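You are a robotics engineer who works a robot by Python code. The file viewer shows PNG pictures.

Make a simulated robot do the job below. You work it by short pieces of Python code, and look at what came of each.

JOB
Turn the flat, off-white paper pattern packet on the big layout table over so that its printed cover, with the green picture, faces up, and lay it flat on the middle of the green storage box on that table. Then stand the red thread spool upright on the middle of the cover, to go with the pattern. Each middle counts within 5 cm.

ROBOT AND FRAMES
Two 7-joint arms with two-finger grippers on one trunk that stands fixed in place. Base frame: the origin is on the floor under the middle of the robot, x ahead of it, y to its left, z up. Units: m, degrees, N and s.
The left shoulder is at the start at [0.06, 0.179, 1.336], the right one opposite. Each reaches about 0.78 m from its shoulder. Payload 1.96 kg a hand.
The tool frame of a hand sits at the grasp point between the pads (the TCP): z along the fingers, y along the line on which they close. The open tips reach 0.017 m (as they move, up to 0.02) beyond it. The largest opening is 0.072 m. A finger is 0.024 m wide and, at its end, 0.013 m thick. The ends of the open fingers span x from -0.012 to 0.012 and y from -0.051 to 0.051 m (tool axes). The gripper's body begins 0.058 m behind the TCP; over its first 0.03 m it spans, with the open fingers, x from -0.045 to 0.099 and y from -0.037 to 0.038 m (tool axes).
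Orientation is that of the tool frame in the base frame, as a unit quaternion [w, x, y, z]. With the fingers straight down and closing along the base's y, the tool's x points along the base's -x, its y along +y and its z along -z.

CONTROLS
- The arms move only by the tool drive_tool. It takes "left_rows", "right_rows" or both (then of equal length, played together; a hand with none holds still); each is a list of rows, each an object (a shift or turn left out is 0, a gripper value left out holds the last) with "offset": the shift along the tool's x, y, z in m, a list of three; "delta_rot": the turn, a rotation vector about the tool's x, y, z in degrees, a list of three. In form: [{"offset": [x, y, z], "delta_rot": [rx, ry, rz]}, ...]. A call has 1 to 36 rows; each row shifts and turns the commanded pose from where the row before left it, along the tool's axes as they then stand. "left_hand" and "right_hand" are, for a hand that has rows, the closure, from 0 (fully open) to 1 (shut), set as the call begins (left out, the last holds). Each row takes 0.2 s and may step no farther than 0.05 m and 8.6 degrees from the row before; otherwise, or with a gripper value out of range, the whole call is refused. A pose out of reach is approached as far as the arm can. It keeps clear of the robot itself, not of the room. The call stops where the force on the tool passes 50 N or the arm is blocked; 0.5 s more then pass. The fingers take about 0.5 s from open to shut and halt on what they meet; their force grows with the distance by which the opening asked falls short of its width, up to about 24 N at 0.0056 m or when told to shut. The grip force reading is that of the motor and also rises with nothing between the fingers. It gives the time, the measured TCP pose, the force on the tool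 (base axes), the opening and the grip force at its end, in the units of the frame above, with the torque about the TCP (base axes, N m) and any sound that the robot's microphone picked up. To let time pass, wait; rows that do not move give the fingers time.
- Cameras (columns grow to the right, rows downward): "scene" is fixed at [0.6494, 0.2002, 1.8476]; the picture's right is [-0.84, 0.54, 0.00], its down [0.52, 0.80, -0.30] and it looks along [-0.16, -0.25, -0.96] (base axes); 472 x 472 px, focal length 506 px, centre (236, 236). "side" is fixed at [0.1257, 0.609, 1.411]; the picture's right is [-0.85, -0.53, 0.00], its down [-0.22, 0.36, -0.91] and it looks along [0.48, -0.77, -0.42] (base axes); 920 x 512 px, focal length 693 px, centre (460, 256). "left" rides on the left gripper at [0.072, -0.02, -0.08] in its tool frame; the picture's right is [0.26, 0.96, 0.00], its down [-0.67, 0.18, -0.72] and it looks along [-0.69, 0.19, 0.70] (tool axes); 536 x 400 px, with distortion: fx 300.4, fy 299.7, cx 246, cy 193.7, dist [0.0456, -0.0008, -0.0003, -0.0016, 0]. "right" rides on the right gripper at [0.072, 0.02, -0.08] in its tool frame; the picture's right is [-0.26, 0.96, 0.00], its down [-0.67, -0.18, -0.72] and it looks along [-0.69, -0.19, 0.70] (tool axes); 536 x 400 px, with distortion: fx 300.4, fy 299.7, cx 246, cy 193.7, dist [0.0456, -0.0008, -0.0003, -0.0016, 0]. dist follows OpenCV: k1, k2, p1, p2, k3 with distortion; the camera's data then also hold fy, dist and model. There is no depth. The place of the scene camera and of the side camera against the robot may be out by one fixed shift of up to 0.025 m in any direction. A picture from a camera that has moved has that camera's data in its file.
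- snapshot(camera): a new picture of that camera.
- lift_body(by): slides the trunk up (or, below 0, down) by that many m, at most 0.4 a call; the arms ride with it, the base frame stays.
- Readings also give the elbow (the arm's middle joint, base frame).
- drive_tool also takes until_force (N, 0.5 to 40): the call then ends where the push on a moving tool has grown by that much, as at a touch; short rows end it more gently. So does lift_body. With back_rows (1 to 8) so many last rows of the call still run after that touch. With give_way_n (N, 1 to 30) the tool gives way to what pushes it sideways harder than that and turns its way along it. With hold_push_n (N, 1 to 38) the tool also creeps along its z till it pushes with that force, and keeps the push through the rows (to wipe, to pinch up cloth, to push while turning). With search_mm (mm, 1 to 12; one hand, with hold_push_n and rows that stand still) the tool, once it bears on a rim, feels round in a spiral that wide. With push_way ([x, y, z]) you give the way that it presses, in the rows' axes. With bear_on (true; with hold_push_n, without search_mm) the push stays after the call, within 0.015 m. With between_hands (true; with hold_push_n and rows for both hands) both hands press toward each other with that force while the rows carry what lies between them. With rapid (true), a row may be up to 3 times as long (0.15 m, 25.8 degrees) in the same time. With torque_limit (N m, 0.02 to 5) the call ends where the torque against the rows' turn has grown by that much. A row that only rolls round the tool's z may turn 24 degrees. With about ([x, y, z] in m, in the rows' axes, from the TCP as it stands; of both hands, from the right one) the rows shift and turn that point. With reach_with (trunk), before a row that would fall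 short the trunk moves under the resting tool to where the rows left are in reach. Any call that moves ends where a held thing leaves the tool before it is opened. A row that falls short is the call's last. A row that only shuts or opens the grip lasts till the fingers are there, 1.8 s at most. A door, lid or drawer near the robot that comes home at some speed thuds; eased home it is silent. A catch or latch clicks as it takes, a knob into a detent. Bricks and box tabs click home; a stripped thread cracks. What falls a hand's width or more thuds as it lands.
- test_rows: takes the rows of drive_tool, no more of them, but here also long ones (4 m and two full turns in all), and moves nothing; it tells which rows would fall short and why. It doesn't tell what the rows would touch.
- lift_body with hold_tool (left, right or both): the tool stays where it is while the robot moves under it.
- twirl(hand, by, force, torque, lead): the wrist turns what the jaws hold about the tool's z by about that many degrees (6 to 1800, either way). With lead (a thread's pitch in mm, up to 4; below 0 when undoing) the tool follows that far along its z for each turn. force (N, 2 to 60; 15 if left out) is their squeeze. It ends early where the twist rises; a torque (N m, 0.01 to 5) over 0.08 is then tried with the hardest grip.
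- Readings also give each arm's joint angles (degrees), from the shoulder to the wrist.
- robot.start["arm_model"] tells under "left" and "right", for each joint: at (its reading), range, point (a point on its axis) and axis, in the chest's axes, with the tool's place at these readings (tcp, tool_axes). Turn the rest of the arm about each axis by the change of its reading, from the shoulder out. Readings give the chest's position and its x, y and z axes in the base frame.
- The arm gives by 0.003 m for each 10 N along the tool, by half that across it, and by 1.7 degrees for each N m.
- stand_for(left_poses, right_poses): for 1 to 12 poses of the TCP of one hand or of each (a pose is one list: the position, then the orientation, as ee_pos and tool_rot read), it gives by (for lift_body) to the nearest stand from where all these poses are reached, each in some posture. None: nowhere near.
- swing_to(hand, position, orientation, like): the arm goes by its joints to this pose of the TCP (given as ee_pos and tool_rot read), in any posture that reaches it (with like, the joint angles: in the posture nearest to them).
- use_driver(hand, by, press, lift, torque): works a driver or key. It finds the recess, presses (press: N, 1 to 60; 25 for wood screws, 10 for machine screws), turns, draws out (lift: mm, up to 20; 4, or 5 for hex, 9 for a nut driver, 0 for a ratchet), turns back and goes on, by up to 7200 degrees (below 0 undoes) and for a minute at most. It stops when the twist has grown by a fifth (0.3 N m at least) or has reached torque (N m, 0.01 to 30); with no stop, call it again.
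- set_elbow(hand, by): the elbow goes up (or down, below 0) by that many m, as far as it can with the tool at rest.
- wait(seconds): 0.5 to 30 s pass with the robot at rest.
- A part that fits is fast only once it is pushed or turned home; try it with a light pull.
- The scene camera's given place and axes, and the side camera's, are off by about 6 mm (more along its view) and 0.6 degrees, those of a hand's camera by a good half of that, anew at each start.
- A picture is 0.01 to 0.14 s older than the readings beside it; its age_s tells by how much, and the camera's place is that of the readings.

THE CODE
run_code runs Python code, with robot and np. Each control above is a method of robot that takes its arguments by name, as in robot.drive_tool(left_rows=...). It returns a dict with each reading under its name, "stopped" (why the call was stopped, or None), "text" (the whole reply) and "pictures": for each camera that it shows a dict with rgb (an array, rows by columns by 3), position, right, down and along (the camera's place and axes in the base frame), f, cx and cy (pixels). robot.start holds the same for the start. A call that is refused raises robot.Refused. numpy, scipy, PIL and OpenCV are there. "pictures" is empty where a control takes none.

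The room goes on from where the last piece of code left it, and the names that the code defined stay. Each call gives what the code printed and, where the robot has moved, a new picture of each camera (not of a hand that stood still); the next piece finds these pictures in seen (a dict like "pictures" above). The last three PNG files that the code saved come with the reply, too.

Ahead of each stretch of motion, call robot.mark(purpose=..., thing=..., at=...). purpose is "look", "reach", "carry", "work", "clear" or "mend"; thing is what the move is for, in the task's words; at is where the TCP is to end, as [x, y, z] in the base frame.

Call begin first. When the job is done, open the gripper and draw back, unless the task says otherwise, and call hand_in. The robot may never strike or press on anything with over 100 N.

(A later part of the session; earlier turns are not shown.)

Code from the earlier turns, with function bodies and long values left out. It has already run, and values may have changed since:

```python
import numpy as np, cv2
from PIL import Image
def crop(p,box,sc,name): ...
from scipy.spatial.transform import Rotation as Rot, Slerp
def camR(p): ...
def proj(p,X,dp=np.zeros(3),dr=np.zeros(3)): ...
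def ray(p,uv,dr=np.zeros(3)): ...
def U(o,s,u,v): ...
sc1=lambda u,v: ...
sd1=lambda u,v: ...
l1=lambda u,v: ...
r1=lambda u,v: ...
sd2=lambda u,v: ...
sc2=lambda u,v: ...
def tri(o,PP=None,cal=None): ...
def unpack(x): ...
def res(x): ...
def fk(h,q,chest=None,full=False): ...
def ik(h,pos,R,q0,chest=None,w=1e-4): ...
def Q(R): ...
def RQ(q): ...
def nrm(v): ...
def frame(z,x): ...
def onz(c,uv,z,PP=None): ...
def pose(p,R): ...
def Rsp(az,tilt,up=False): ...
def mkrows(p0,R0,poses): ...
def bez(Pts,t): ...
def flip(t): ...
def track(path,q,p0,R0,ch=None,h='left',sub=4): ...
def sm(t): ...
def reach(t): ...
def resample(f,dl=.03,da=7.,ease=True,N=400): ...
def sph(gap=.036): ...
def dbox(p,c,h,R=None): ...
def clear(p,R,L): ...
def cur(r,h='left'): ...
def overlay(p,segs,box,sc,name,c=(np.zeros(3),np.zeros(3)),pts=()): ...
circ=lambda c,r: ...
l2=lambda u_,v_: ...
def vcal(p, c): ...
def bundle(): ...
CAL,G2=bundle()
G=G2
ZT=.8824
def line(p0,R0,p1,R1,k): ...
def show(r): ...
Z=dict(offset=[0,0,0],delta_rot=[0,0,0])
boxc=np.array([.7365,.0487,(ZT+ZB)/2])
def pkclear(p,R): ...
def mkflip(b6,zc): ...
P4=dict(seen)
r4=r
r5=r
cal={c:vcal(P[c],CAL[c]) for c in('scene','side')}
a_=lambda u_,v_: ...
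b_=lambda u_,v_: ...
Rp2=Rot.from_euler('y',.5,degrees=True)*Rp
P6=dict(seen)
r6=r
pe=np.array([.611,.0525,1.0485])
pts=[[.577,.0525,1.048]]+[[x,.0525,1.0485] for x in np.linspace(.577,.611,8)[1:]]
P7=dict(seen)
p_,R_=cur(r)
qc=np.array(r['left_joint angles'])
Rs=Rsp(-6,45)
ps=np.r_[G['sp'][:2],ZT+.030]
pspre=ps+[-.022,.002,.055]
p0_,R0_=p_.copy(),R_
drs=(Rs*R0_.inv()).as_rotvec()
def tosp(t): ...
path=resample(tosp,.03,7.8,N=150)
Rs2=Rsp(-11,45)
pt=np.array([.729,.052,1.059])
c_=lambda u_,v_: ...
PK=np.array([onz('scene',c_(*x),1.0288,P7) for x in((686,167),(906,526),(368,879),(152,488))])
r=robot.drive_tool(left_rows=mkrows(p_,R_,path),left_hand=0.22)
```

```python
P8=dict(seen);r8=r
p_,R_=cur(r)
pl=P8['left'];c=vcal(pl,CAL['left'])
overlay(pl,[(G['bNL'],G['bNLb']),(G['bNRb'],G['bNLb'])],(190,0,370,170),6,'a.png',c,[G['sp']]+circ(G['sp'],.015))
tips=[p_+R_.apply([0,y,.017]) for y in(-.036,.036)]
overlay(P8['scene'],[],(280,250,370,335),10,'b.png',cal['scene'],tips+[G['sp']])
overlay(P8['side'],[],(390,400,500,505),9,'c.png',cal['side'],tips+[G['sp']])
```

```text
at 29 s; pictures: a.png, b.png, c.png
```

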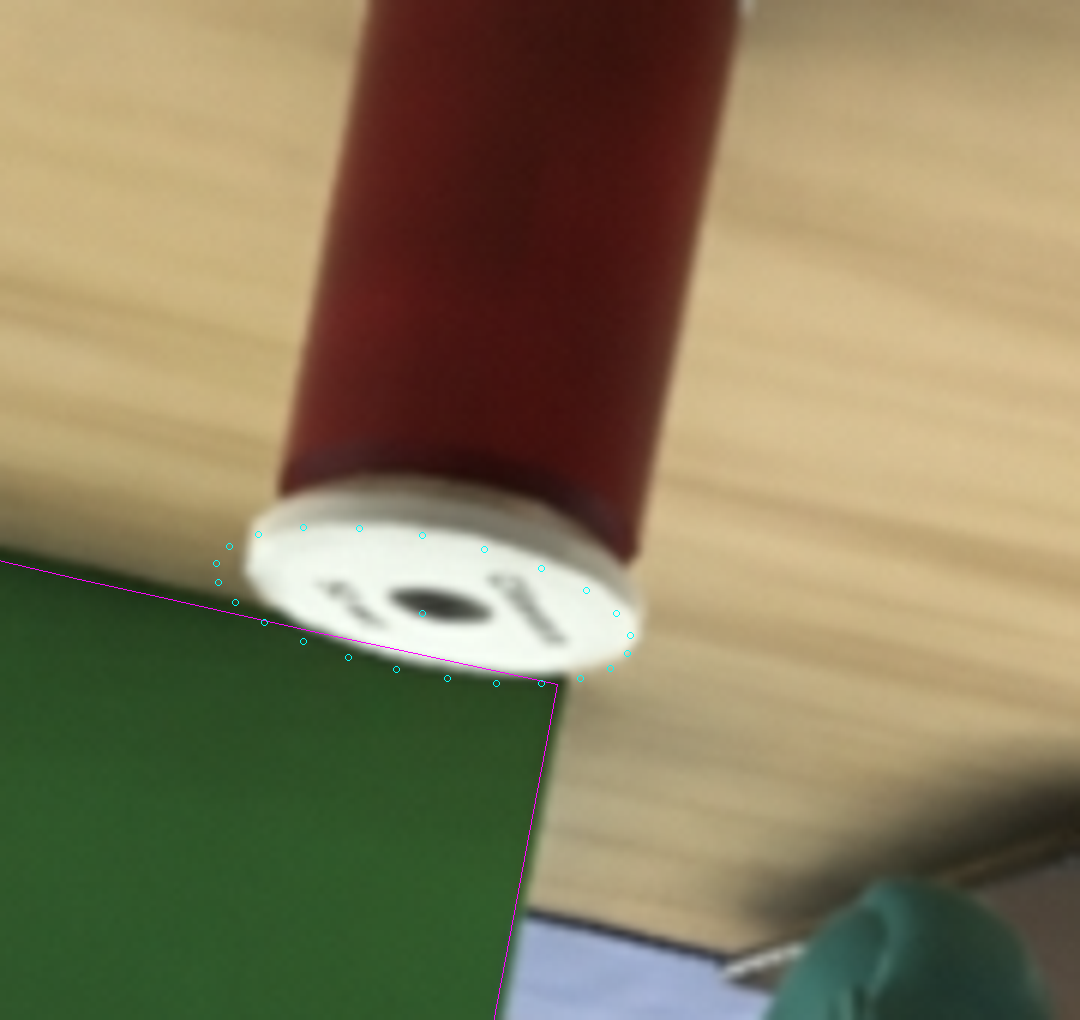

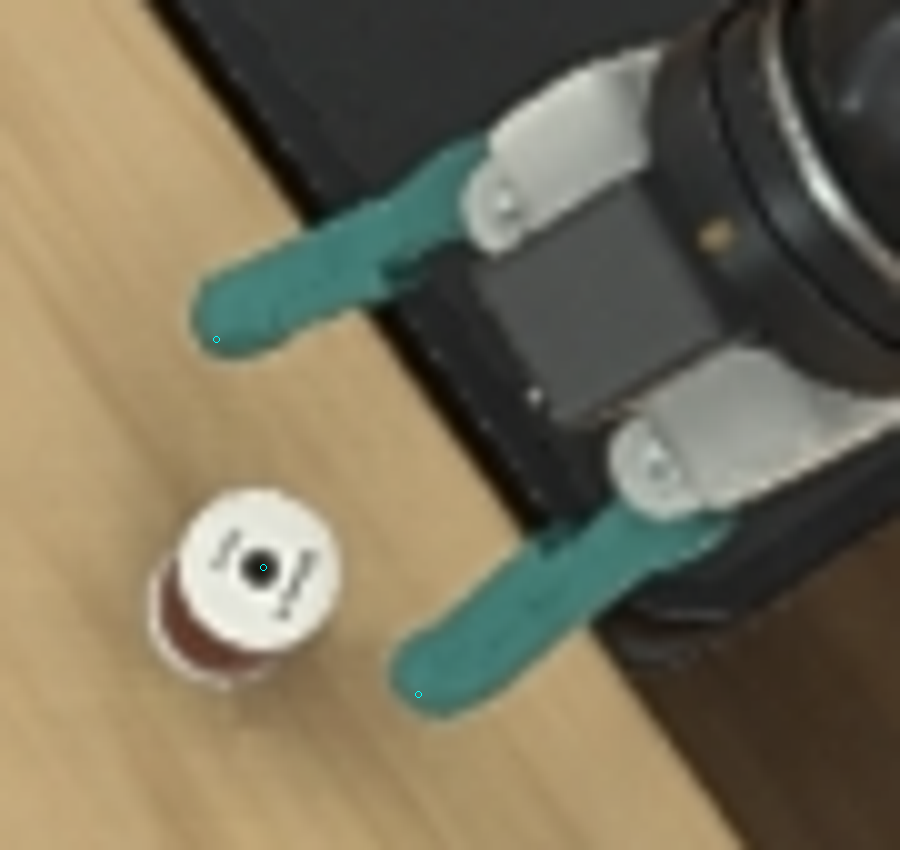

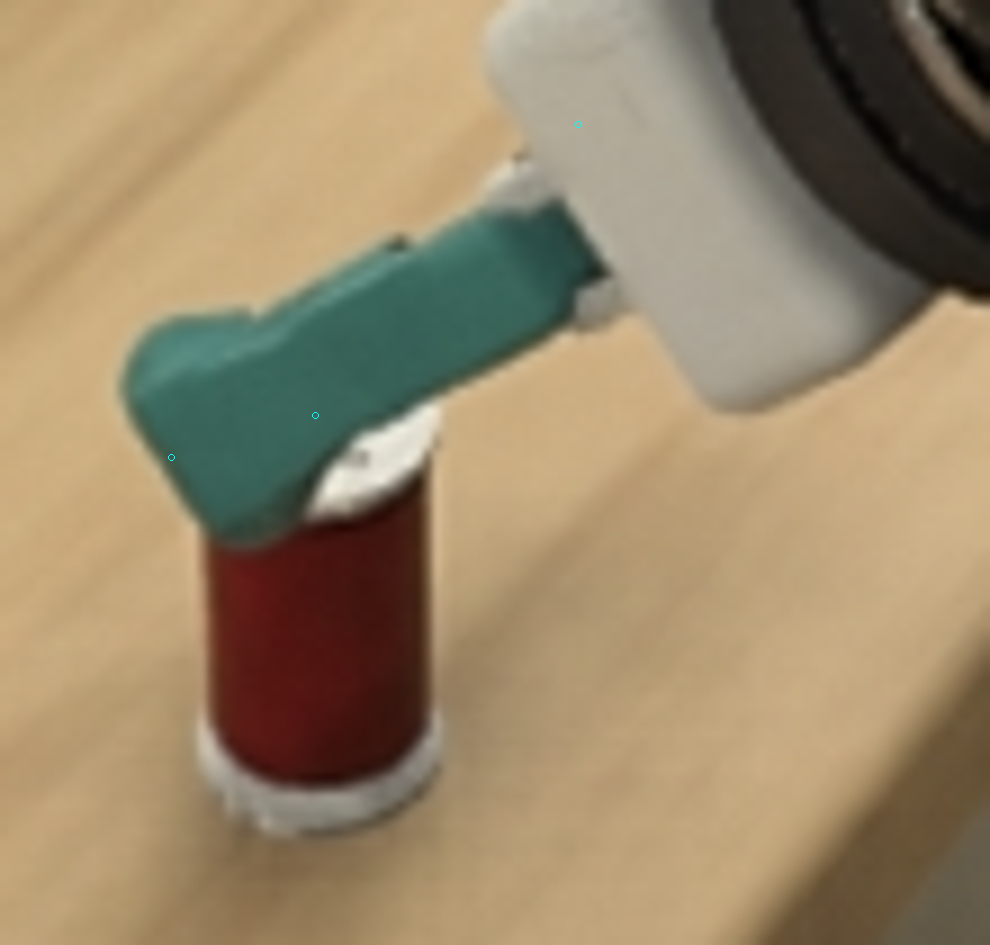

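```python
ps=np.array([.4598,.1408,.9125])
robot.mark(purpose="reach",thing="red thread spool",at=ps.tolist())
r=robot.drive_tool(left_rows=mkrows(pspre,Rs,line(pspre,Rs,ps,Rs,6)));show(r)
p_,R_=cur(r);print(p_-ps)
if r['stopped'] is None and np.abs(p_-ps).max()<.0035:
    r=robot.drive_tool(left_rows=[Z],left_hand=0.70);show(r)
```

```text
{'stopped': None, 'time': 30.2, 'left_ee_pos': [0.4584, 0.1384, 0.9104], 'left_tool_rot': [0.382, 0.046, 0.923, -0.019], 'left_contact_force': [-0.2, -0.4, -0.4], 'left_wrist_torque': [0.01, -0.02, 0.02], 'left_finger_gap': 0.0556, 'left_grip_force': 0.1, 'left_joint angles': [21.9, 82.8, 21.1, 109.4, -1.9, -51.6, -30.9], 'left_elbow': [0.3192, 0.2681, 1.3385], "left joints allow a turn about the tool's z of": [210.0, -180.0], 'chest position': [0.0022, -0.001, 1.336]}
[-0.0014 -0.0024 -0.0021]
{'stopped': None, 'time': 31.2, 'left_ee_pos': [0.4589, 0.1389, 0.9107], 'left_tool_rot': [0.381, 0.046, 0.923, -0.02], 'left_contact_force': [0.4, 0.4, -0.7], 'left_mean force': [0.11, -0.27, -0.07], 'left_wrist_torque': [-0.02, 0.02, 0.0], 'left_finger_gap': 0.0255, 'left_grip_force': 11.1, 'left_joint angles': [21.9, 82.7, 21.1, 109.4, -1.8, -51.3, -30.9], 'left_elbow': [0.316, 0.2676, 1.3375], "left joints allow a turn about the tool's z of": [210.0, -180.0], 'chest position': [0.0021, -0.0009, 1.336]}
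at 31 s; pictures: scene, left, side
```

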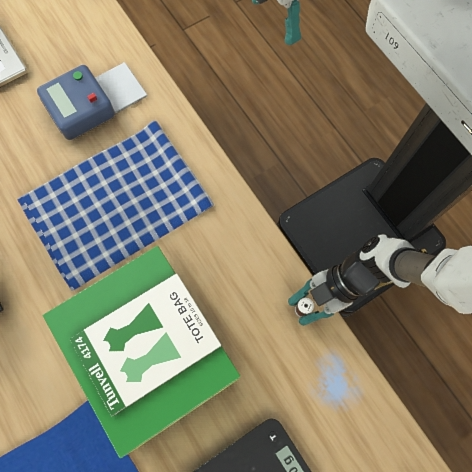

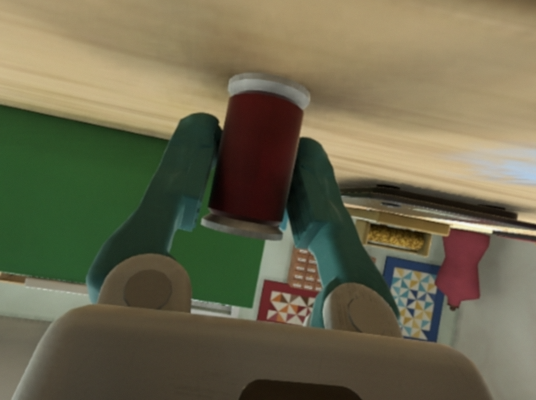

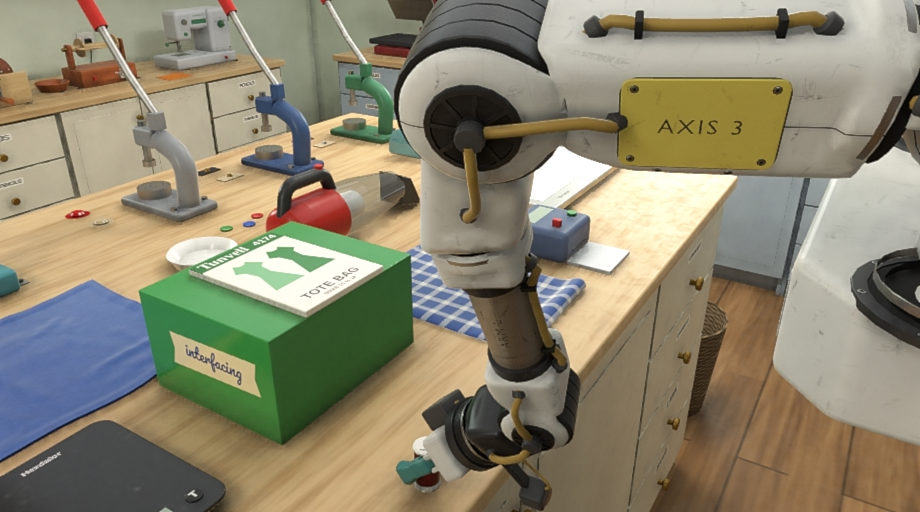

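```python
P9=dict(seen);r9=r
p_,R_=cur(r);p0_,R0_=p_.copy(),R_
pt=np.array([.727,.053,1.0571]);pab2=pt+[0,0,.016]
Rs2=Rot.from_euler('z',-5,degrees=True)*R0_
def carry(t): return bez([p0_,p0_+[0,0,.14],[.52,.12,1.15],pab2+[-.01,.003,.07],pab2],t),Rot.from_euler('z',-5*t,degrees=True)*R0_
path=resample(carry,.032,7,N=150);print(len(path))
L=sph(.0255)+[(R0_.inv().apply([0,0,-.013]),.021)]
for (a,b),(q,e) in zip(path,track(path,np.array(r['left_joint angles']),p_,R_,sub=1)): cc=clear(a,b,L);print(a.round(3),q.round(0),cc['box'],cc['pk'])
tt=robot.test_rows(left_rows=mkrows(p_,R_,path+[(pt-[0,0,.004],Rs2)]));print(tt['text'])
if tt['text'].startswith('every') and min(min(clear(a,b,L)['pk'],clear(a,b,L)['box']) for a,b in path)>.008:
    robot.mark(purpose="carry",thing="red thread spool",at=pt.tolist())
    r=robot.drive_tool(left_rows=mkrows(p_,R_,path));show(r)
```

```text
16
[0.459 0.139 0.921] [ 22.  81.  22. 111.  -1. -51. -31.] 0.148 0.182
[0.46  0.138 0.943] [ 23.  77.  22. 115.   0. -51. -32.] 0.146 0.17
[0.464 0.137 0.973] [ 23.  70.  24. 119.   3. -49. -32.] 0.142 0.154
[0.472 0.135 1.003] [ 23.  64.  26. 122.   6. -46. -33.] 0.134 0.138
[0.484 0.131 1.031] [ 23.  59.  27. 123.   9. -42. -33.] 0.122 0.122
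[0.501 0.126 1.056] [ 22.  54.  28. 122.  13. -37. -34.] 0.108 0.106
[0.522 0.119 1.078] [ 20.  50.  28. 119.  17. -32. -36.] 0.094 0.09
[0.546 0.111 1.095] [ 17.  48.  27. 115.  21. -27. -38.] 0.081 0.076
[0.572 0.103 1.107] [ 13.  48.  24. 109.  26. -21. -40.] 0.071 0.064
[0.6   0.094 1.116] [  7.  49.  20. 101.  31. -16. -43.] 0.066 0.057
[0.629 0.084 1.119] [  1.  51.  13.  93.  36. -11. -44.] 0.065 0.056
[0.659 0.075 1.118] [ -6.  55.   5.  83.  40.  -4. -43.] 0.064 0.055
[0.687 0.066 1.112] [-13.  62.  -4.  72.  43.   2. -39.] 0.057 0.049
[0.713 0.058 1.097] [-17.  70. -11.  59.  43.   8. -33.] 0.043 0.034
[0.725 0.054 1.082] [-17.  76. -14.  50.  43.  11. -30.] 0.028 0.019
[0.727 0.053 1.073] [-17.  79. -15.  48.  43.  12. -29.] 0.019 0.01
every row is in reach
{'stopped': 'stopped in row 6 (left hand): the held thing left the tool; the commanded pose is now the measured one', 'time': 32.9, 'left_ee_pos': [0.4921, 0.1299, 1.0405], 'left_tool_rot': [0.38, 0.057, 0.923, -0.027], 'left_contact_force': [0.0, -0.1, 0.2], 'left_wrist_torque': [0.0, -0.01, 0.0], 'left_finger_gap': 0.0212, 'left_grip_force': 0.1, 'left_joint angles': [23.4, 56.6, 27.8, 122.9, 9.8, -40.1, -33.4], 'left_elbow': [0.2888, 0.2586, 1.4604], "left joints allow a turn about the tool's z of": [270.0, -230.0], 'chest position': [0.0022, -0.001, 1.3365]}
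at 33 s; pictures: scene, left, side
```

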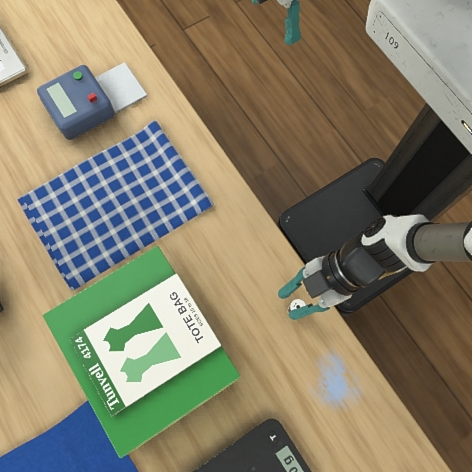

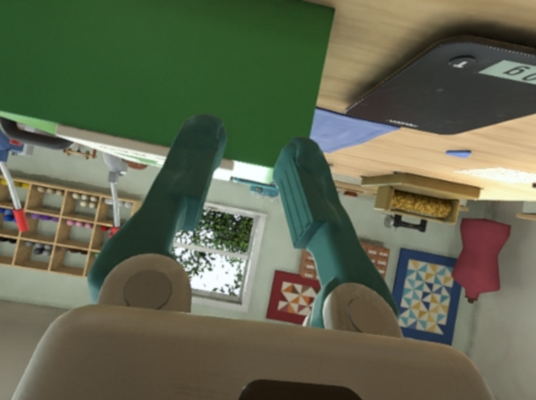

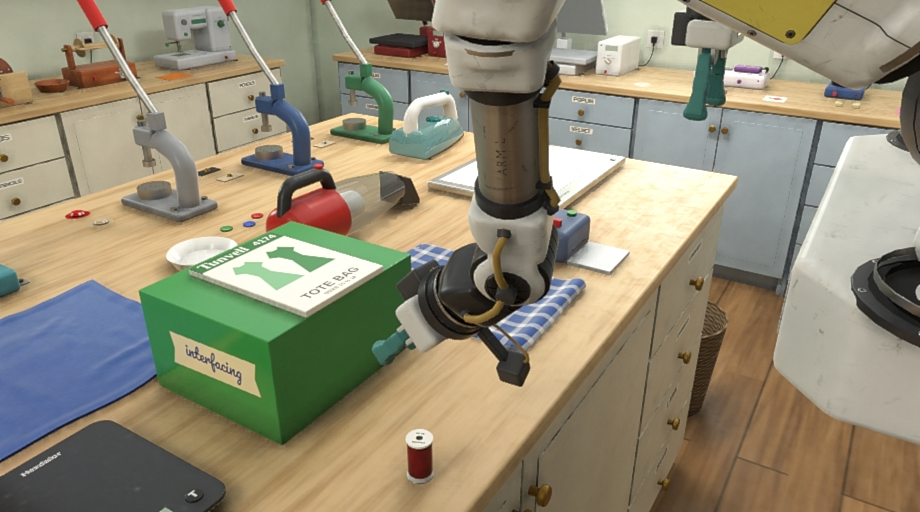

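```python
P10=dict(seen);r10=r
print(r['text']);print(r9['text'])
p9,R9=cur(r9)
overlay(P9['left'],[],(150,50,370,270),5,'a.png',vcal(P9['left'],CAL['left']),[p9,p9+R9.apply([0,.01275,0]),p9+R9.apply([0,-.01275,0])])
im=Image.new('RGB',(1400,1400))
for i,PP in enumerate((P9,P10)):
    im.paste(Image.fromarray(PP['scene']['rgb']).crop((270,270,340,340)).resize((700,700),Image.BICUBIC),(0,700*i))
    im.paste(Image.fromarray(PP['side']['rgb']).crop((380,410,480,510)).resize((700,700),Image.BICUBIC),(700,700*i))
im.save('b.png')
```

```text
time: 32.9
left_ee_pos: [0.4921, 0.1299, 1.0405]
left_tool_rot: [0.38, 0.057, 0.923, -0.027]
left_contact_force: [0.0, -0.1, 0.2]
left_wrist_torque: [0.0, -0.01, 0.0]
left_finger_gap: 0.0212
left_grip_force: 0.1
left_joint angles: [23.4, 56.6, 27.8, 122.9, 9.8, -40.1, -33.4]
left_elbow: [0.2888, 0.2586, 1.4604]
right_ee_pos: [0.3106, -0.2206, 1.2413]
right_tool_rot: [-0.001, 0.0, 1.0, 0.0]
right_contact_force: [0.0, 0.7, -0.8]
right_wrist_torque: [-0.01, -0.01, -0.04]
right_finger_gap: 0.0721
right_grip_force: 0.1
right_joint angles: [13.7, -8.7, 3.9, 139.8, 0.8, 49.0, -10.4]
right_elbow: [0.0527, -0.1773, 1.6075]
left joints allow a turn about the tool's z of: [270.0, -230.0]
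trunk travel left (down, up): [-0.882, 0.108]
chest position: [0.0022, -0.001, 1.3365]
chest axes: [[1.0, 0.0, -0.0015], [0.0, 1.0, 0.0], [0.0015, 0.0, 1.0]]
stopped in row 6 (left hand): the held thing left the tool; the commanded pose is now the measured one
time: 31.2
left_ee_pos: [0.4589, 0.1389, 0.9107]
left_tool_rot: [0.381, 0.046, 0.923, -0.02]
left_contact_force: [0.4, 0.4, -0.7]
left_mean force: [0.11, -0.27, -0.07]
left_wrist_torque: [-0.02, 0.02, 0.0]
left_finger_gap: 0.0255
left_grip_force: 11.1
left_joint angles: [21.9, 82.7, 21.1, 109.4, -1.8, -51.3, -30.9]
left_elbow: [0.316, 0.2676, 1.3375]
right_ee_pos: [0.3104, -0.2206, 1.2414]
right_tool_rot: [-0.001, 0.0, 1.0, 0.0]
right_contact_force: [-0.4, 0.6, -0.5]
right_mean force: [-0.18, 0.31, -0.23]
right_wrist_torque: [0.02, 0.02, 0.01]
right_finger_gap: 0.0721
right_grip_force: 0.1
right_joint angles: [13.7, -8.8, 3.9, 139.8, 0.8, 49.1, -10.4]
right_elbow: [0.0524, -0.1735, 1.6094]
left joints allow a turn about the tool's z of: [210.0, -180.0]
trunk travel left (down, up): [-0.881, 0.109]
chest position: [0.0021, -0.0009, 1.336]
chest axes: [[1.0, 0.0, -0.0014], [0.0, 1.0, -0.0001], [0.0014, 0.0001, 1.0]]
at 33 s; pictures: a.png, b.png
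```

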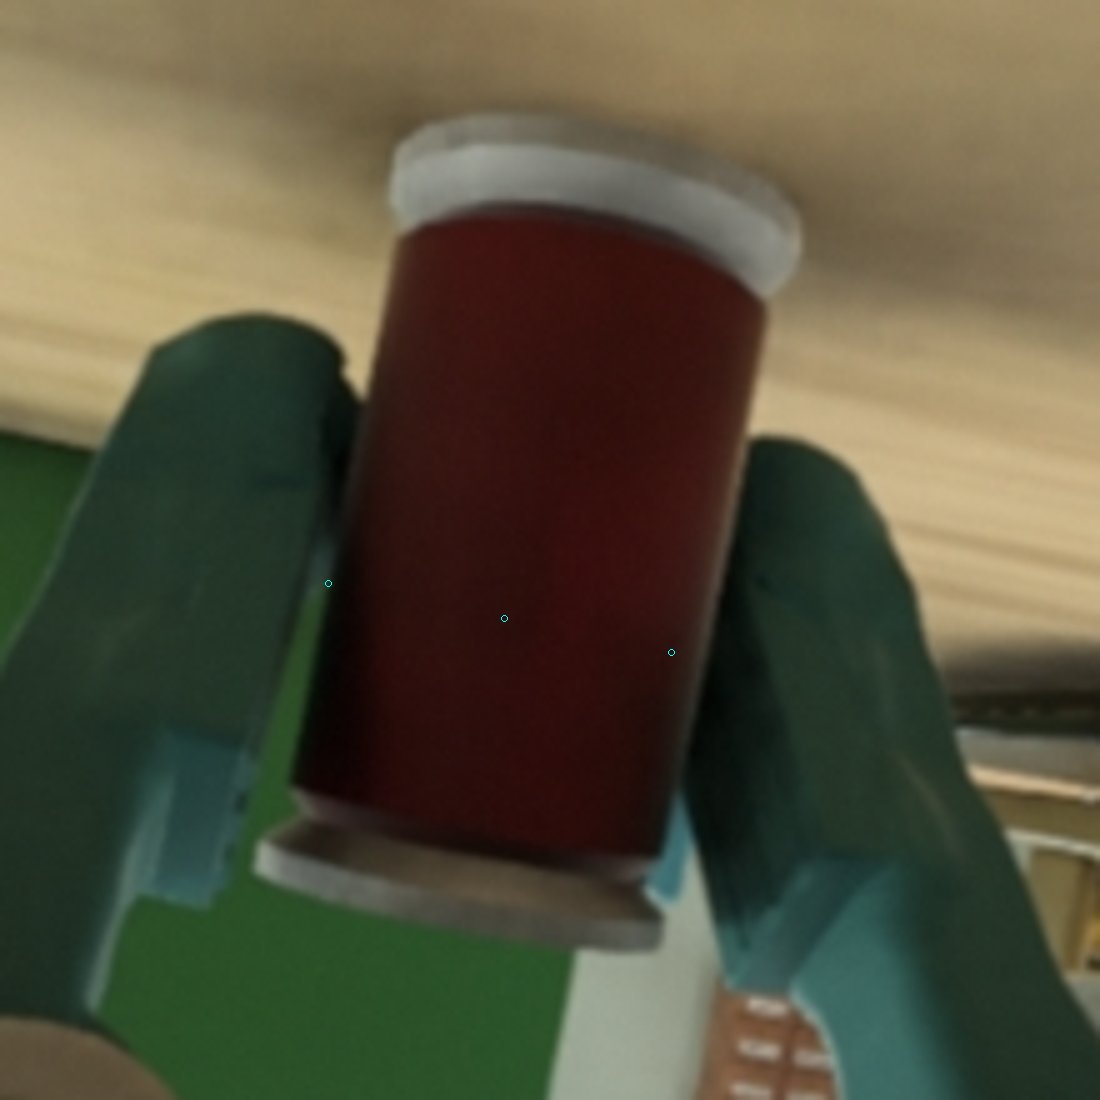

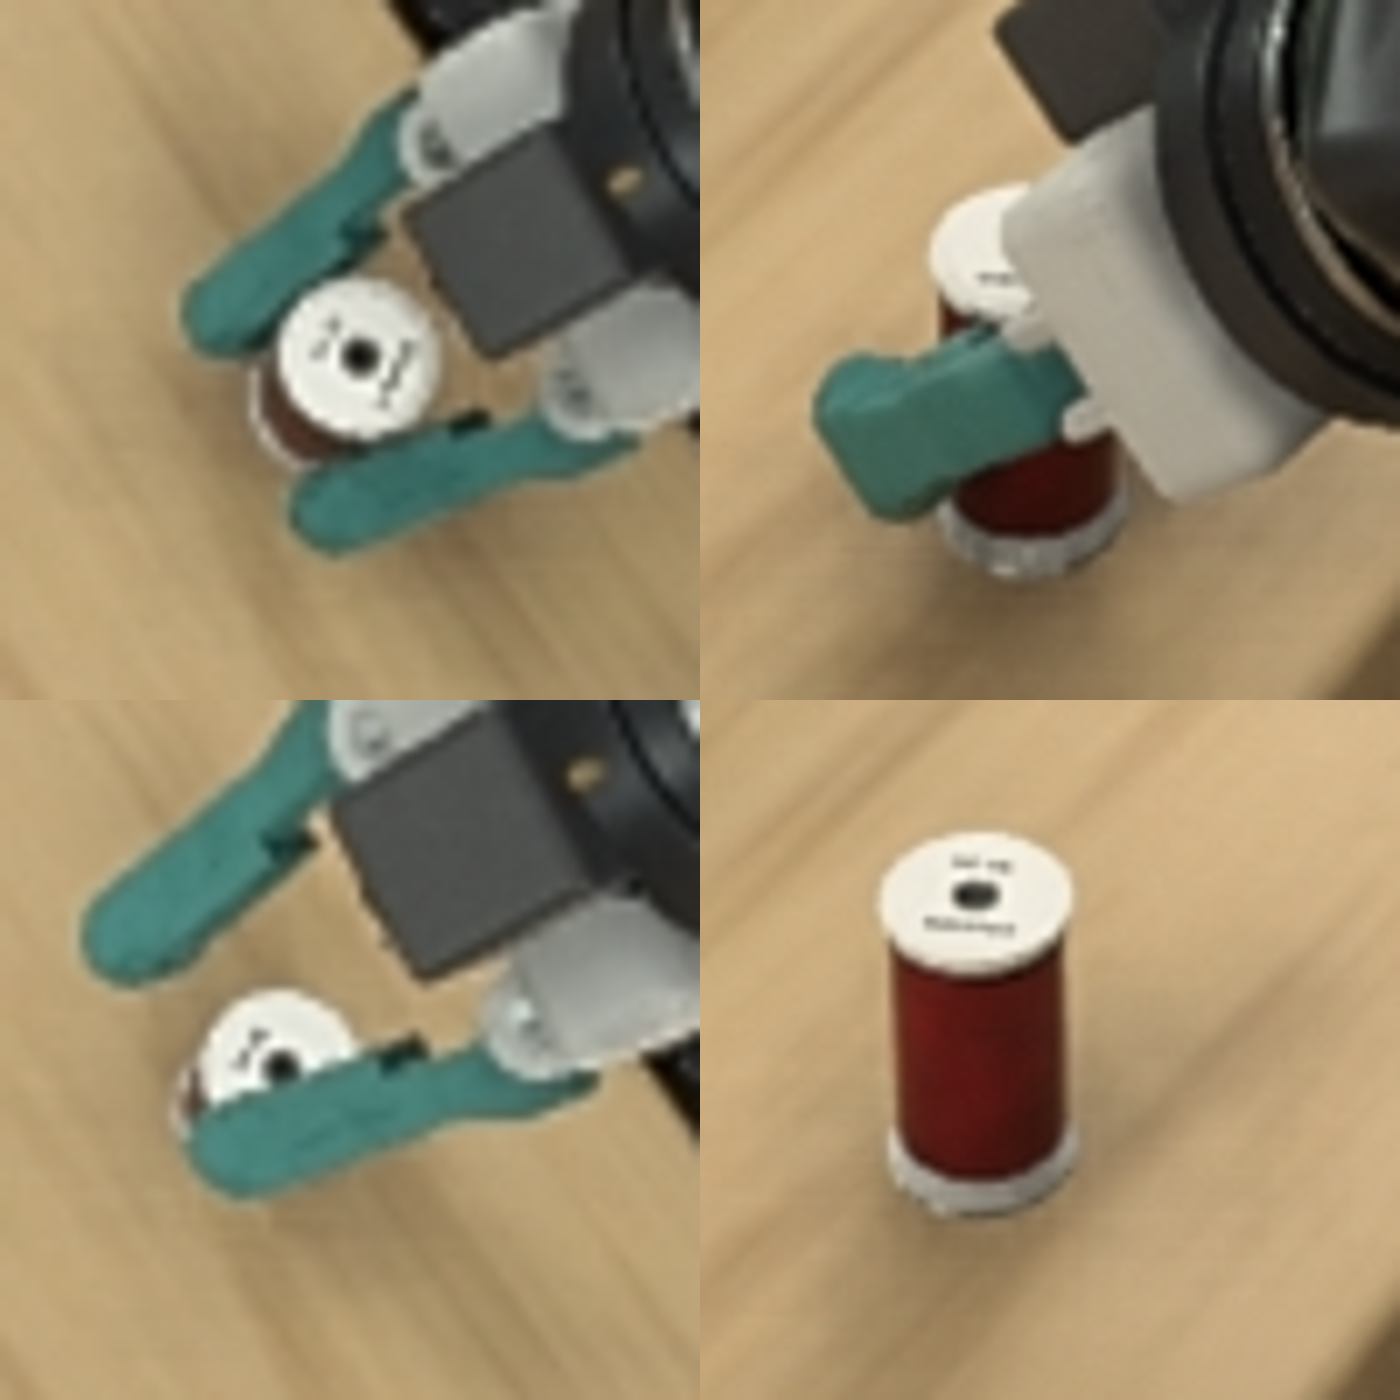

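```python
def intool(PP,rr,uv,y):
    pl=PP['left'];dp,dr=vcal(pl,CAL['left']);p_,R_=cur(rr)
    o=R_.inv().apply(pl['position']+dp-p_);d=R_.inv().apply(ray(pl,uv,dr));return o+d*(y-o[1])/d[1]
for uv in((930,580),(815,680),(850,600),(870,620)):print(uv,intool(P6,r6,U((120,40),5,*uv),.0149))
sp2=tri(dict(scene=(270+28.2,270+36.8),side=(380+275/7,410+195/7)),P10,cal);print(sp2,sp2-G['sp'])
p_,R_=cur(r10)
segs=[(p_+R_.apply([-.012,s*.0106,z]),p_+R_.apply([.012,s*.0106,z])) for z in(.0,.010,.015) for s in(1,-1)]
pl=dict(P10['left']);pl['rgb']=(255*(pl['rgb']/255.)**.6).astype(np.uint8)
overlay(pl,segs,(160,100,350,260),7,'a.png',vcal(pl,CAL['left']))
p5,R5=cur(r5)
pl=dict(P4['left']);pl['rgb']=(255*(pl['rgb']/255.)**.7).astype(np.uint8);p4,R4=cur(r4)
segs=[(p4+R4.apply([-.012,s*.0045,z]),p4+R4.apply([.012,s*.0045,z])) for z in(.0,.010,.015) for s in(-1,)]
overlay(pl,segs,(160,100,350,260),7,'b.png',vcal(pl,CAL['left']))
```

```text
(930, 580) [ 0.0142  0.0149 -0.0025]
(815, 680) [-0.0053  0.0149  0.0083]
(850, 600) [0.0027 0.0149 0.009 ]
(870, 620) [0.0053 0.0149 0.0036]
[0.4694 0.1316 0.9305] [ 0.0126 -0.008  -0.0004]
at 33 s; pictures: a.png, b.png
```

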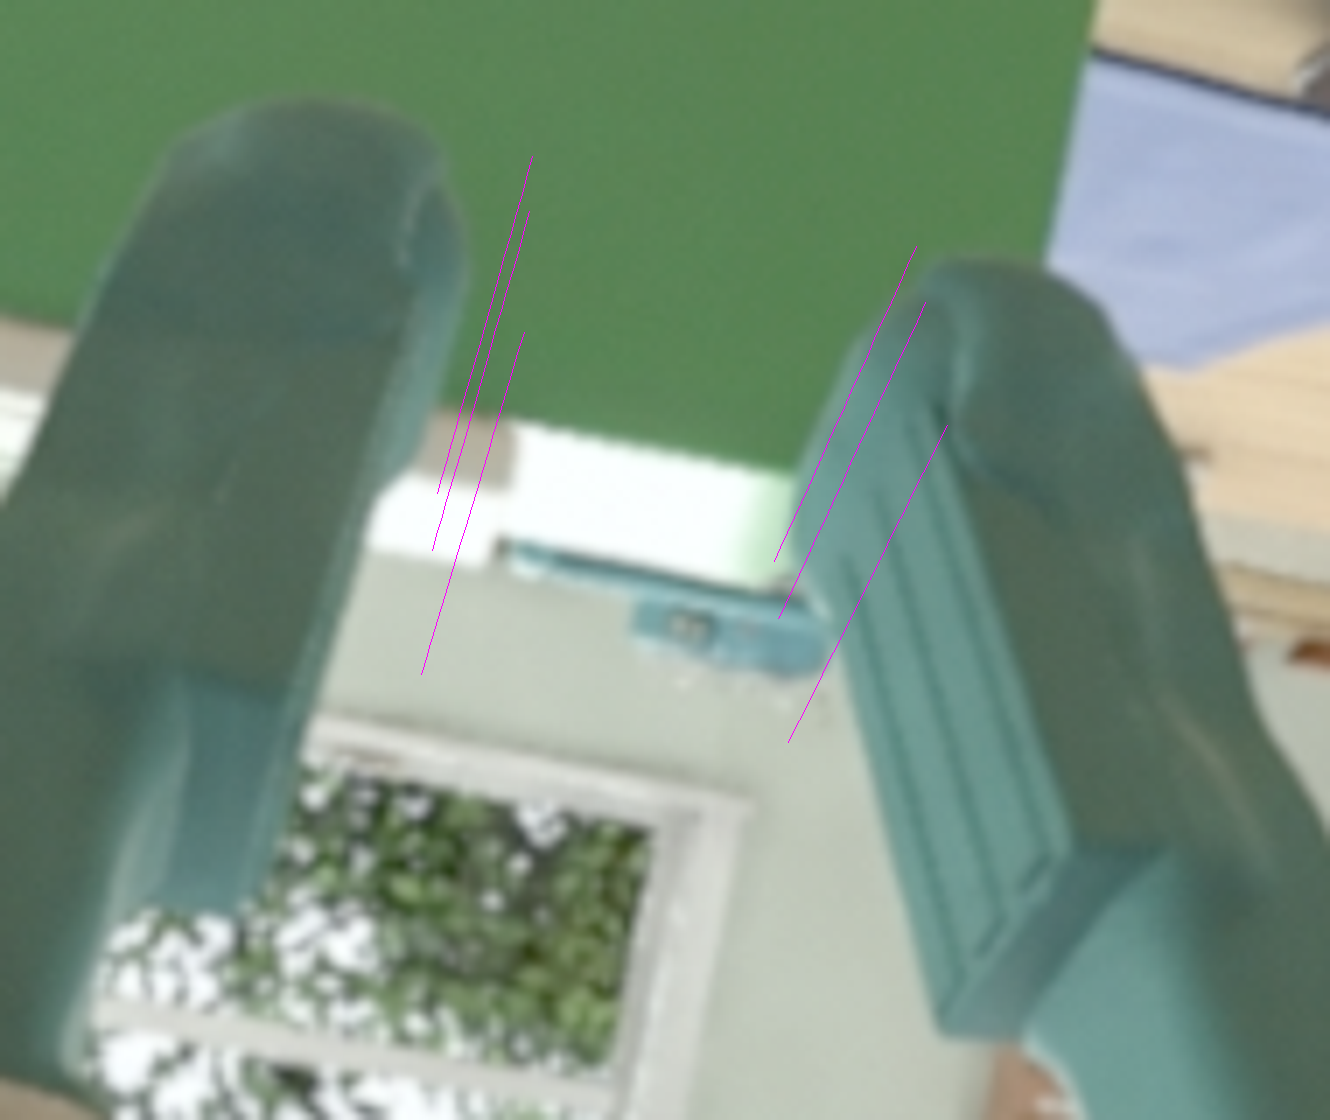

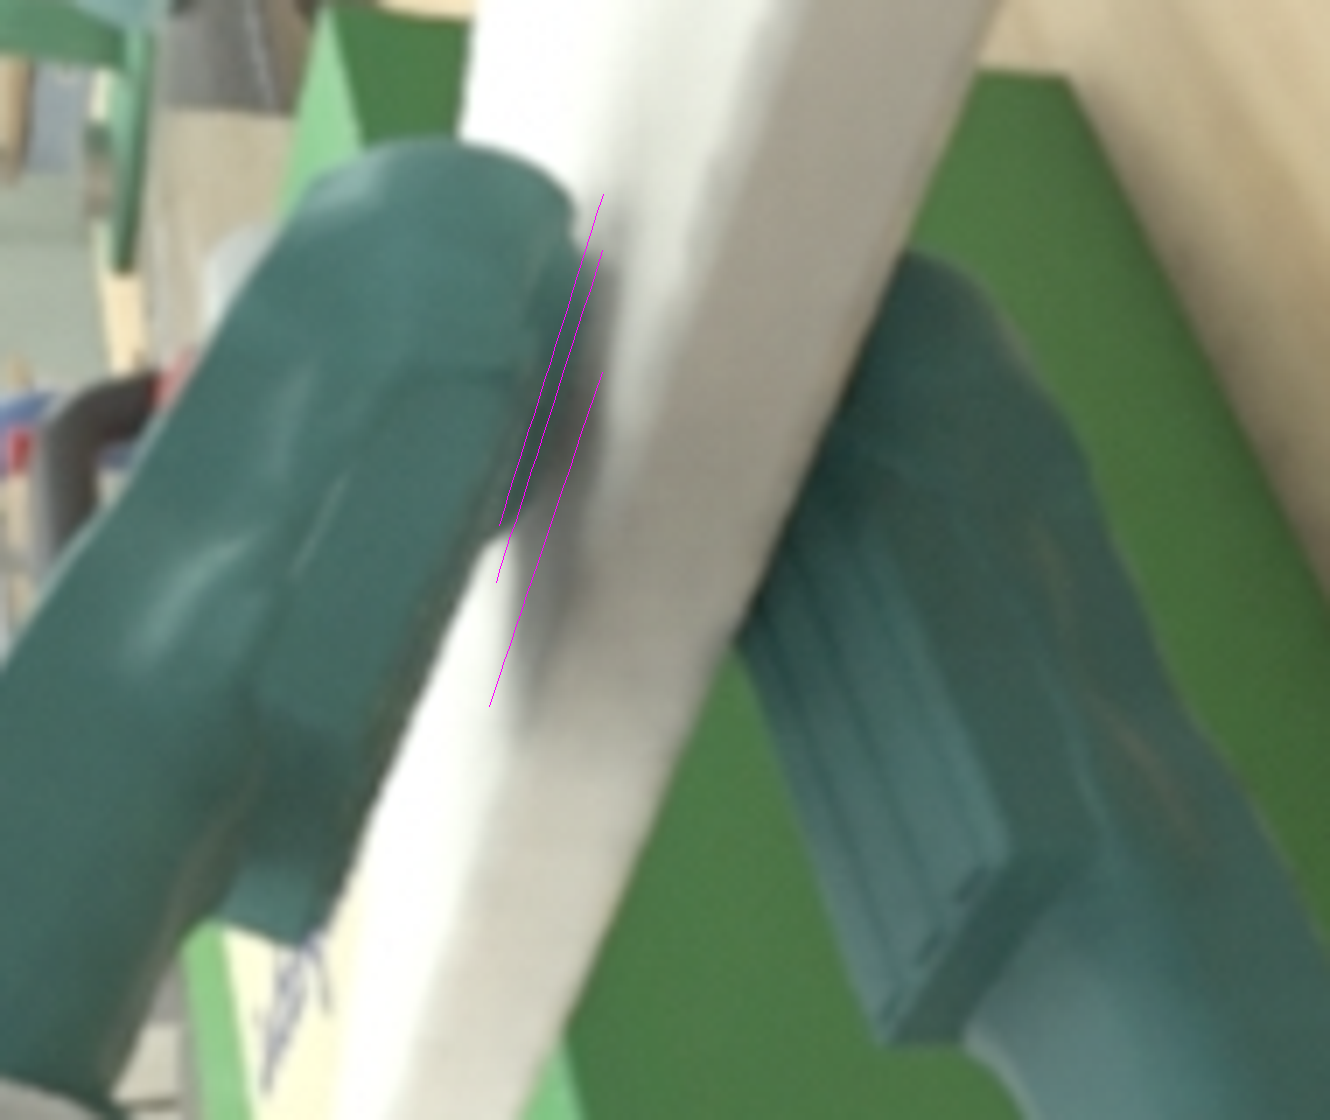

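```python
Rs=Rsp(-6,40)
pinch=np.array([.4714,.1326,ZT+.032]);ps=pinch-Rs.apply([0,0,.012]);print(ps)
p_,R_=cur(r10);p0_,R0_=p_.copy(),R_
dr_=(Rs*R0_.inv()).as_rotvec()
tgt=ps+[.0005,.0008,.001]
def f(t): return bez([p0_,tgt+[0,0,.06],tgt],t),Rot.from_rotvec(dr_*min(1,t*1.4))*R0_
path=resample(f,.022,7,N=100);print(len(path))
robot.mark(purpose="mend",thing="red thread spool",at=ps.tolist())
r=robot.drive_tool(left_rows=mkrows(p_,R_,path),left_hand=0.3);show(r)
p_,R_=cur(r);print(p_-ps)
```

```text
[0.4637 0.1334 0.9236]
8
{'stopped': None, 'time': 34.9, 'left_ee_pos': [0.464, 0.1339, 0.9237], 'left_tool_rot': [0.342, 0.051, 0.938, -0.018], 'left_contact_force': [-0.1, 0.6, -0.4], 'left_wrist_torque': [-0.02, 0.0, -0.01], 'left_finger_gap': 0.0505, 'left_grip_force': 0.1, 'left_joint angles': [20.5, 77.9, 22.3, 110.7, 5.1, -44.7, -33.9], 'left_elbow': [0.317, 0.2597, 1.3618], "left joints allow a turn about the tool's z of": [230.0, -190.0], 'chest position': [0.0025, 0.0001, 1.3345]}
[0.0003 0.0005 0.0001]
at 35 s; pictures: scene, left, side
```

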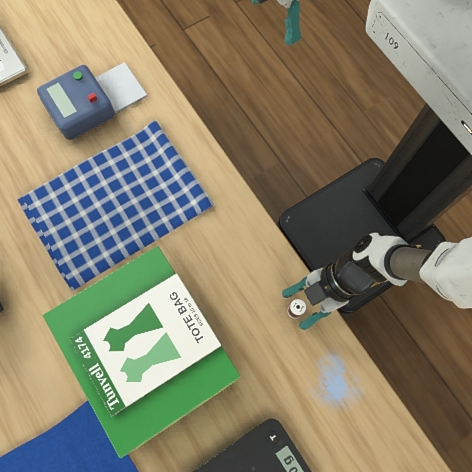

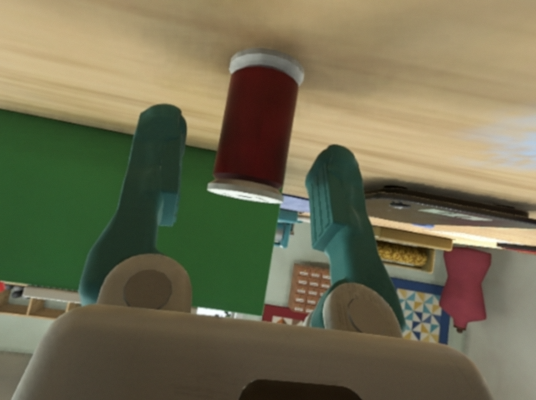

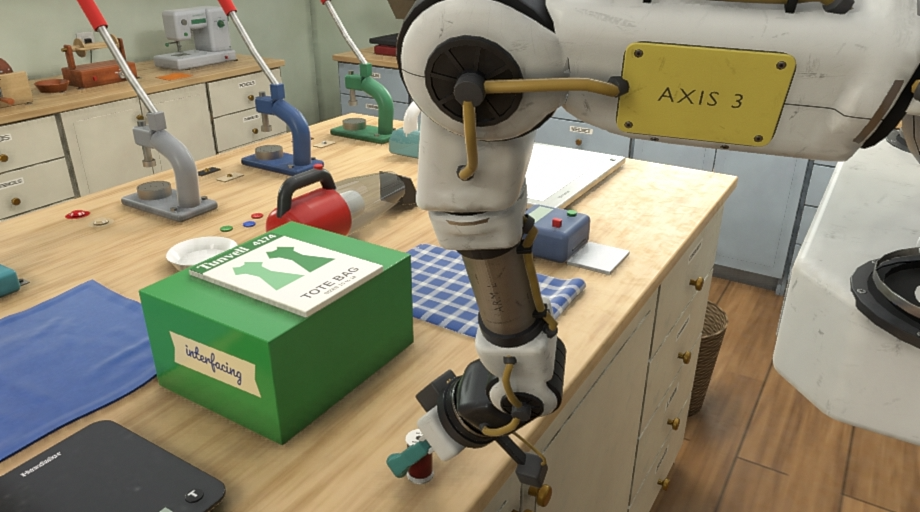

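```python
P11=dict(seen);r11=r
p_,R_=cur(r)
tips=[p_+R_.apply([0,y,.012]) for y in(-.025,0,.025)]+[p_+R_.apply([0,y,.018]) for y in(-.033,.033)]
overlay(P11['scene'],[(sp2,sp2-[0,0,.0165])],(270,270,345,345),13,'a.png',cal['scene'],tips)
overlay(P11['side'],[(sp2,sp2-[0,0,.0165])],(370,400,470,500),9,'b.png',cal['side'],tips)
overlay(P11['left'],[],(130,30,380,240),4,'c.png',vcal(P11['left'],CAL['left']),tips+circ(np.r_[pinch[:2],.9305],.0145)+circ(np.r_[pinch[:2],ZT],.0145))
```

```text
at 35 s; pictures: a.png, b.png, c.png
```

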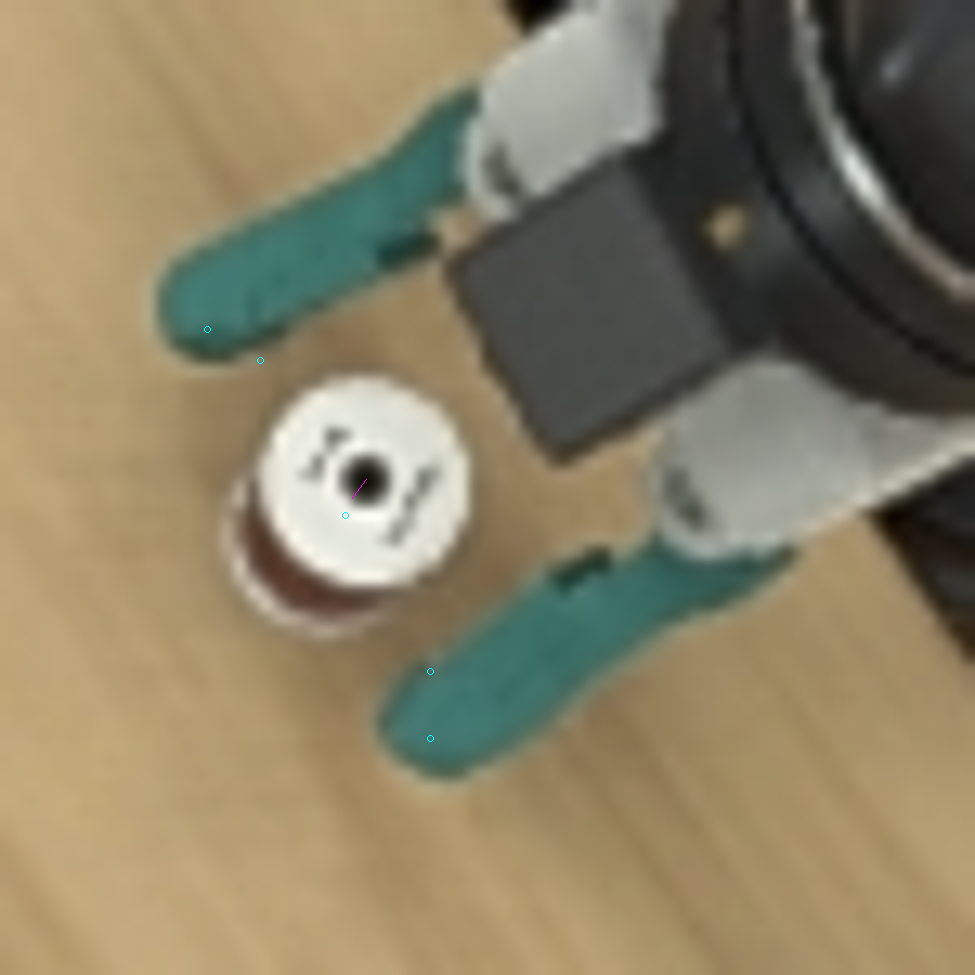

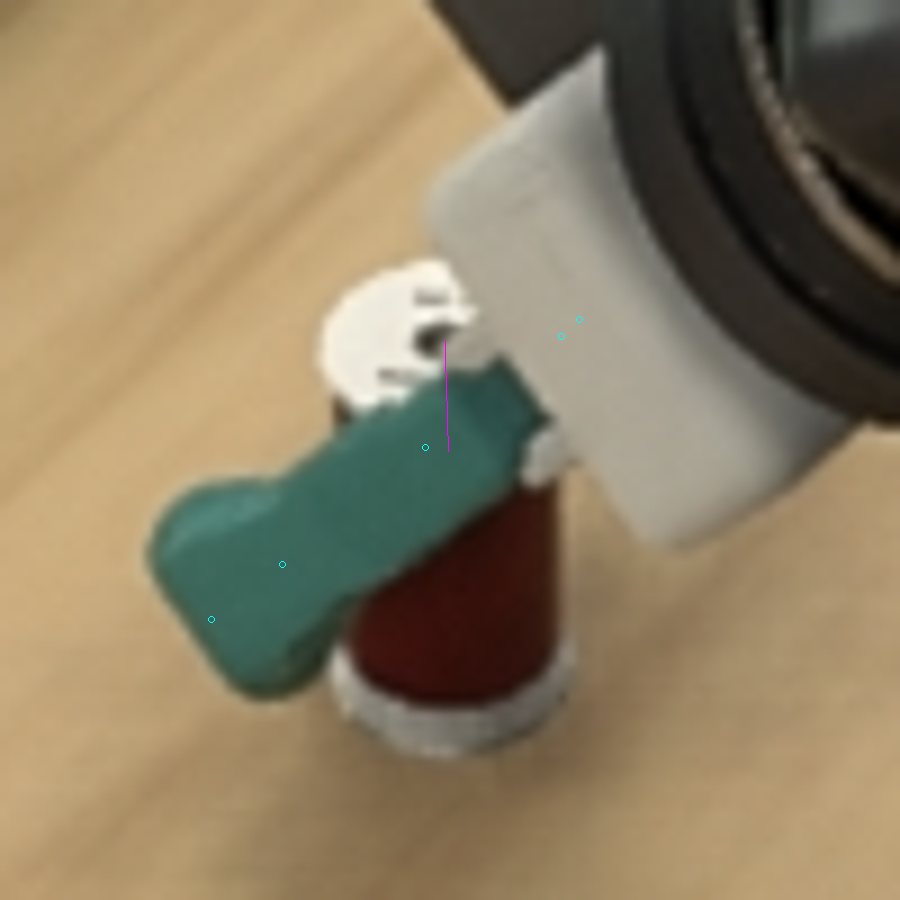

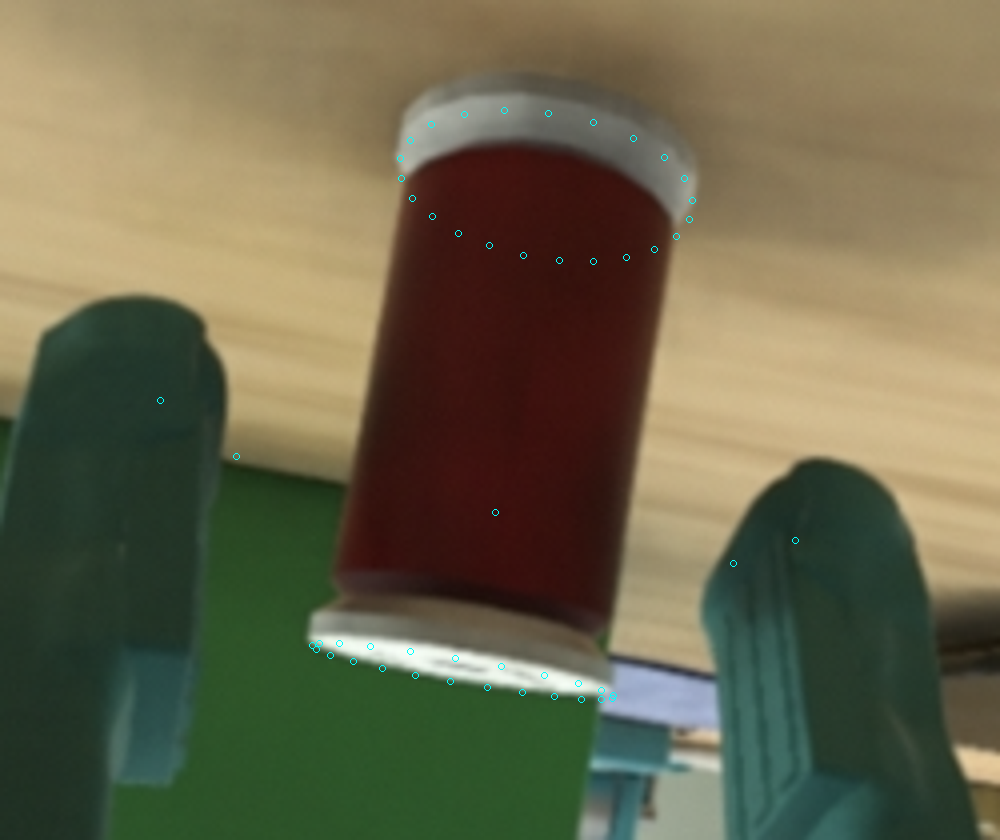

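```python
import time
robot.mark(purpose="mend",thing="red thread spool",at=(p_+[-.002,0,0]).tolist())
r=robot.drive_tool(left_rows=mkrows(p_,R_,[(p_+[-.002,0,0],R_)])+[Z,Z],left_hand=1.0);show(r)
s1=robot.snapshot(camera='left')['pictures']['left']
r=robot.wait(seconds=1.0);show(r)
s2=robot.snapshot(camera='left')['pictures']['left']
im=Image.new('RGB',(1600,800))
for i,s in enumerate((s1,s2)): im.paste(Image.fromarray(s['rgb']).crop((160,30,360,230)).resize((800,800),Image.BICUBIC),(800*i,0))
im.save('a.png')
def red(s):
    a=s['rgb'].astype(float)[20:280,190:330];m=(a[...,0]>1.8*a[...,1])&(a[...,0]>25);y,x=np.nonzero(m);return m.sum(),x.mean().round(1),y.mean().round(1)
print(red(P11['left']),red(s1),red(s2))
```

```text
{'stopped': None, 'time': 35.7, 'left_ee_pos': [0.4622, 0.134, 0.9239], 'left_tool_rot': [0.342, 0.05, 0.938, -0.018], 'left_contact_force': [0.2, -0.7, 2.4], 'left_mean force': [-0.06, -0.24, 0.86], 'left_wrist_torque': [-0.03, -0.03, 0.02], 'left_finger_gap': 0.0285, 'left_grip_force': 23.5, 'left_joint angles': [20.5, 77.8, 22.3, 111.1, 5.0, -44.9, -33.8], 'left_elbow': [0.3184, 0.2622, 1.3633], "left joints allow a turn about the tool's z of": [230.0, -190.0], 'chest position': [0.0021, -0.0003, 1.3347]}
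{'stopped': None, 'time': 36.7, 'left_ee_pos': [0.4622, 0.1341, 0.9239], 'left_tool_rot': [0.343, 0.051, 0.938, -0.018], 'left_contact_force': [0.2, -0.4, 2.9], 'left_mean force': [-0.07, -0.75, 2.62], 'left_wrist_torque': [-0.06, -0.05, -0.01], 'left_finger_gap': 0.0285, 'left_grip_force': 24.0, 'left_joint angles': [20.6, 77.9, 22.3, 111.1, 4.9, -45.0, -33.7], 'left_elbow': [0.3184, 0.2622, 1.3633], 'chest position': [0.0022, -0.0003, 1.3346]}
(np.int64(6829), np.float64(66.9), np.float64(104.5)) (np.int64(6254), np.float64(67.5), np.float64(103.3)) (np.int64(6255), np.float64(67.5), np.float64(103.4))
at 37 s; pictures: scene, left, side, a.png
```

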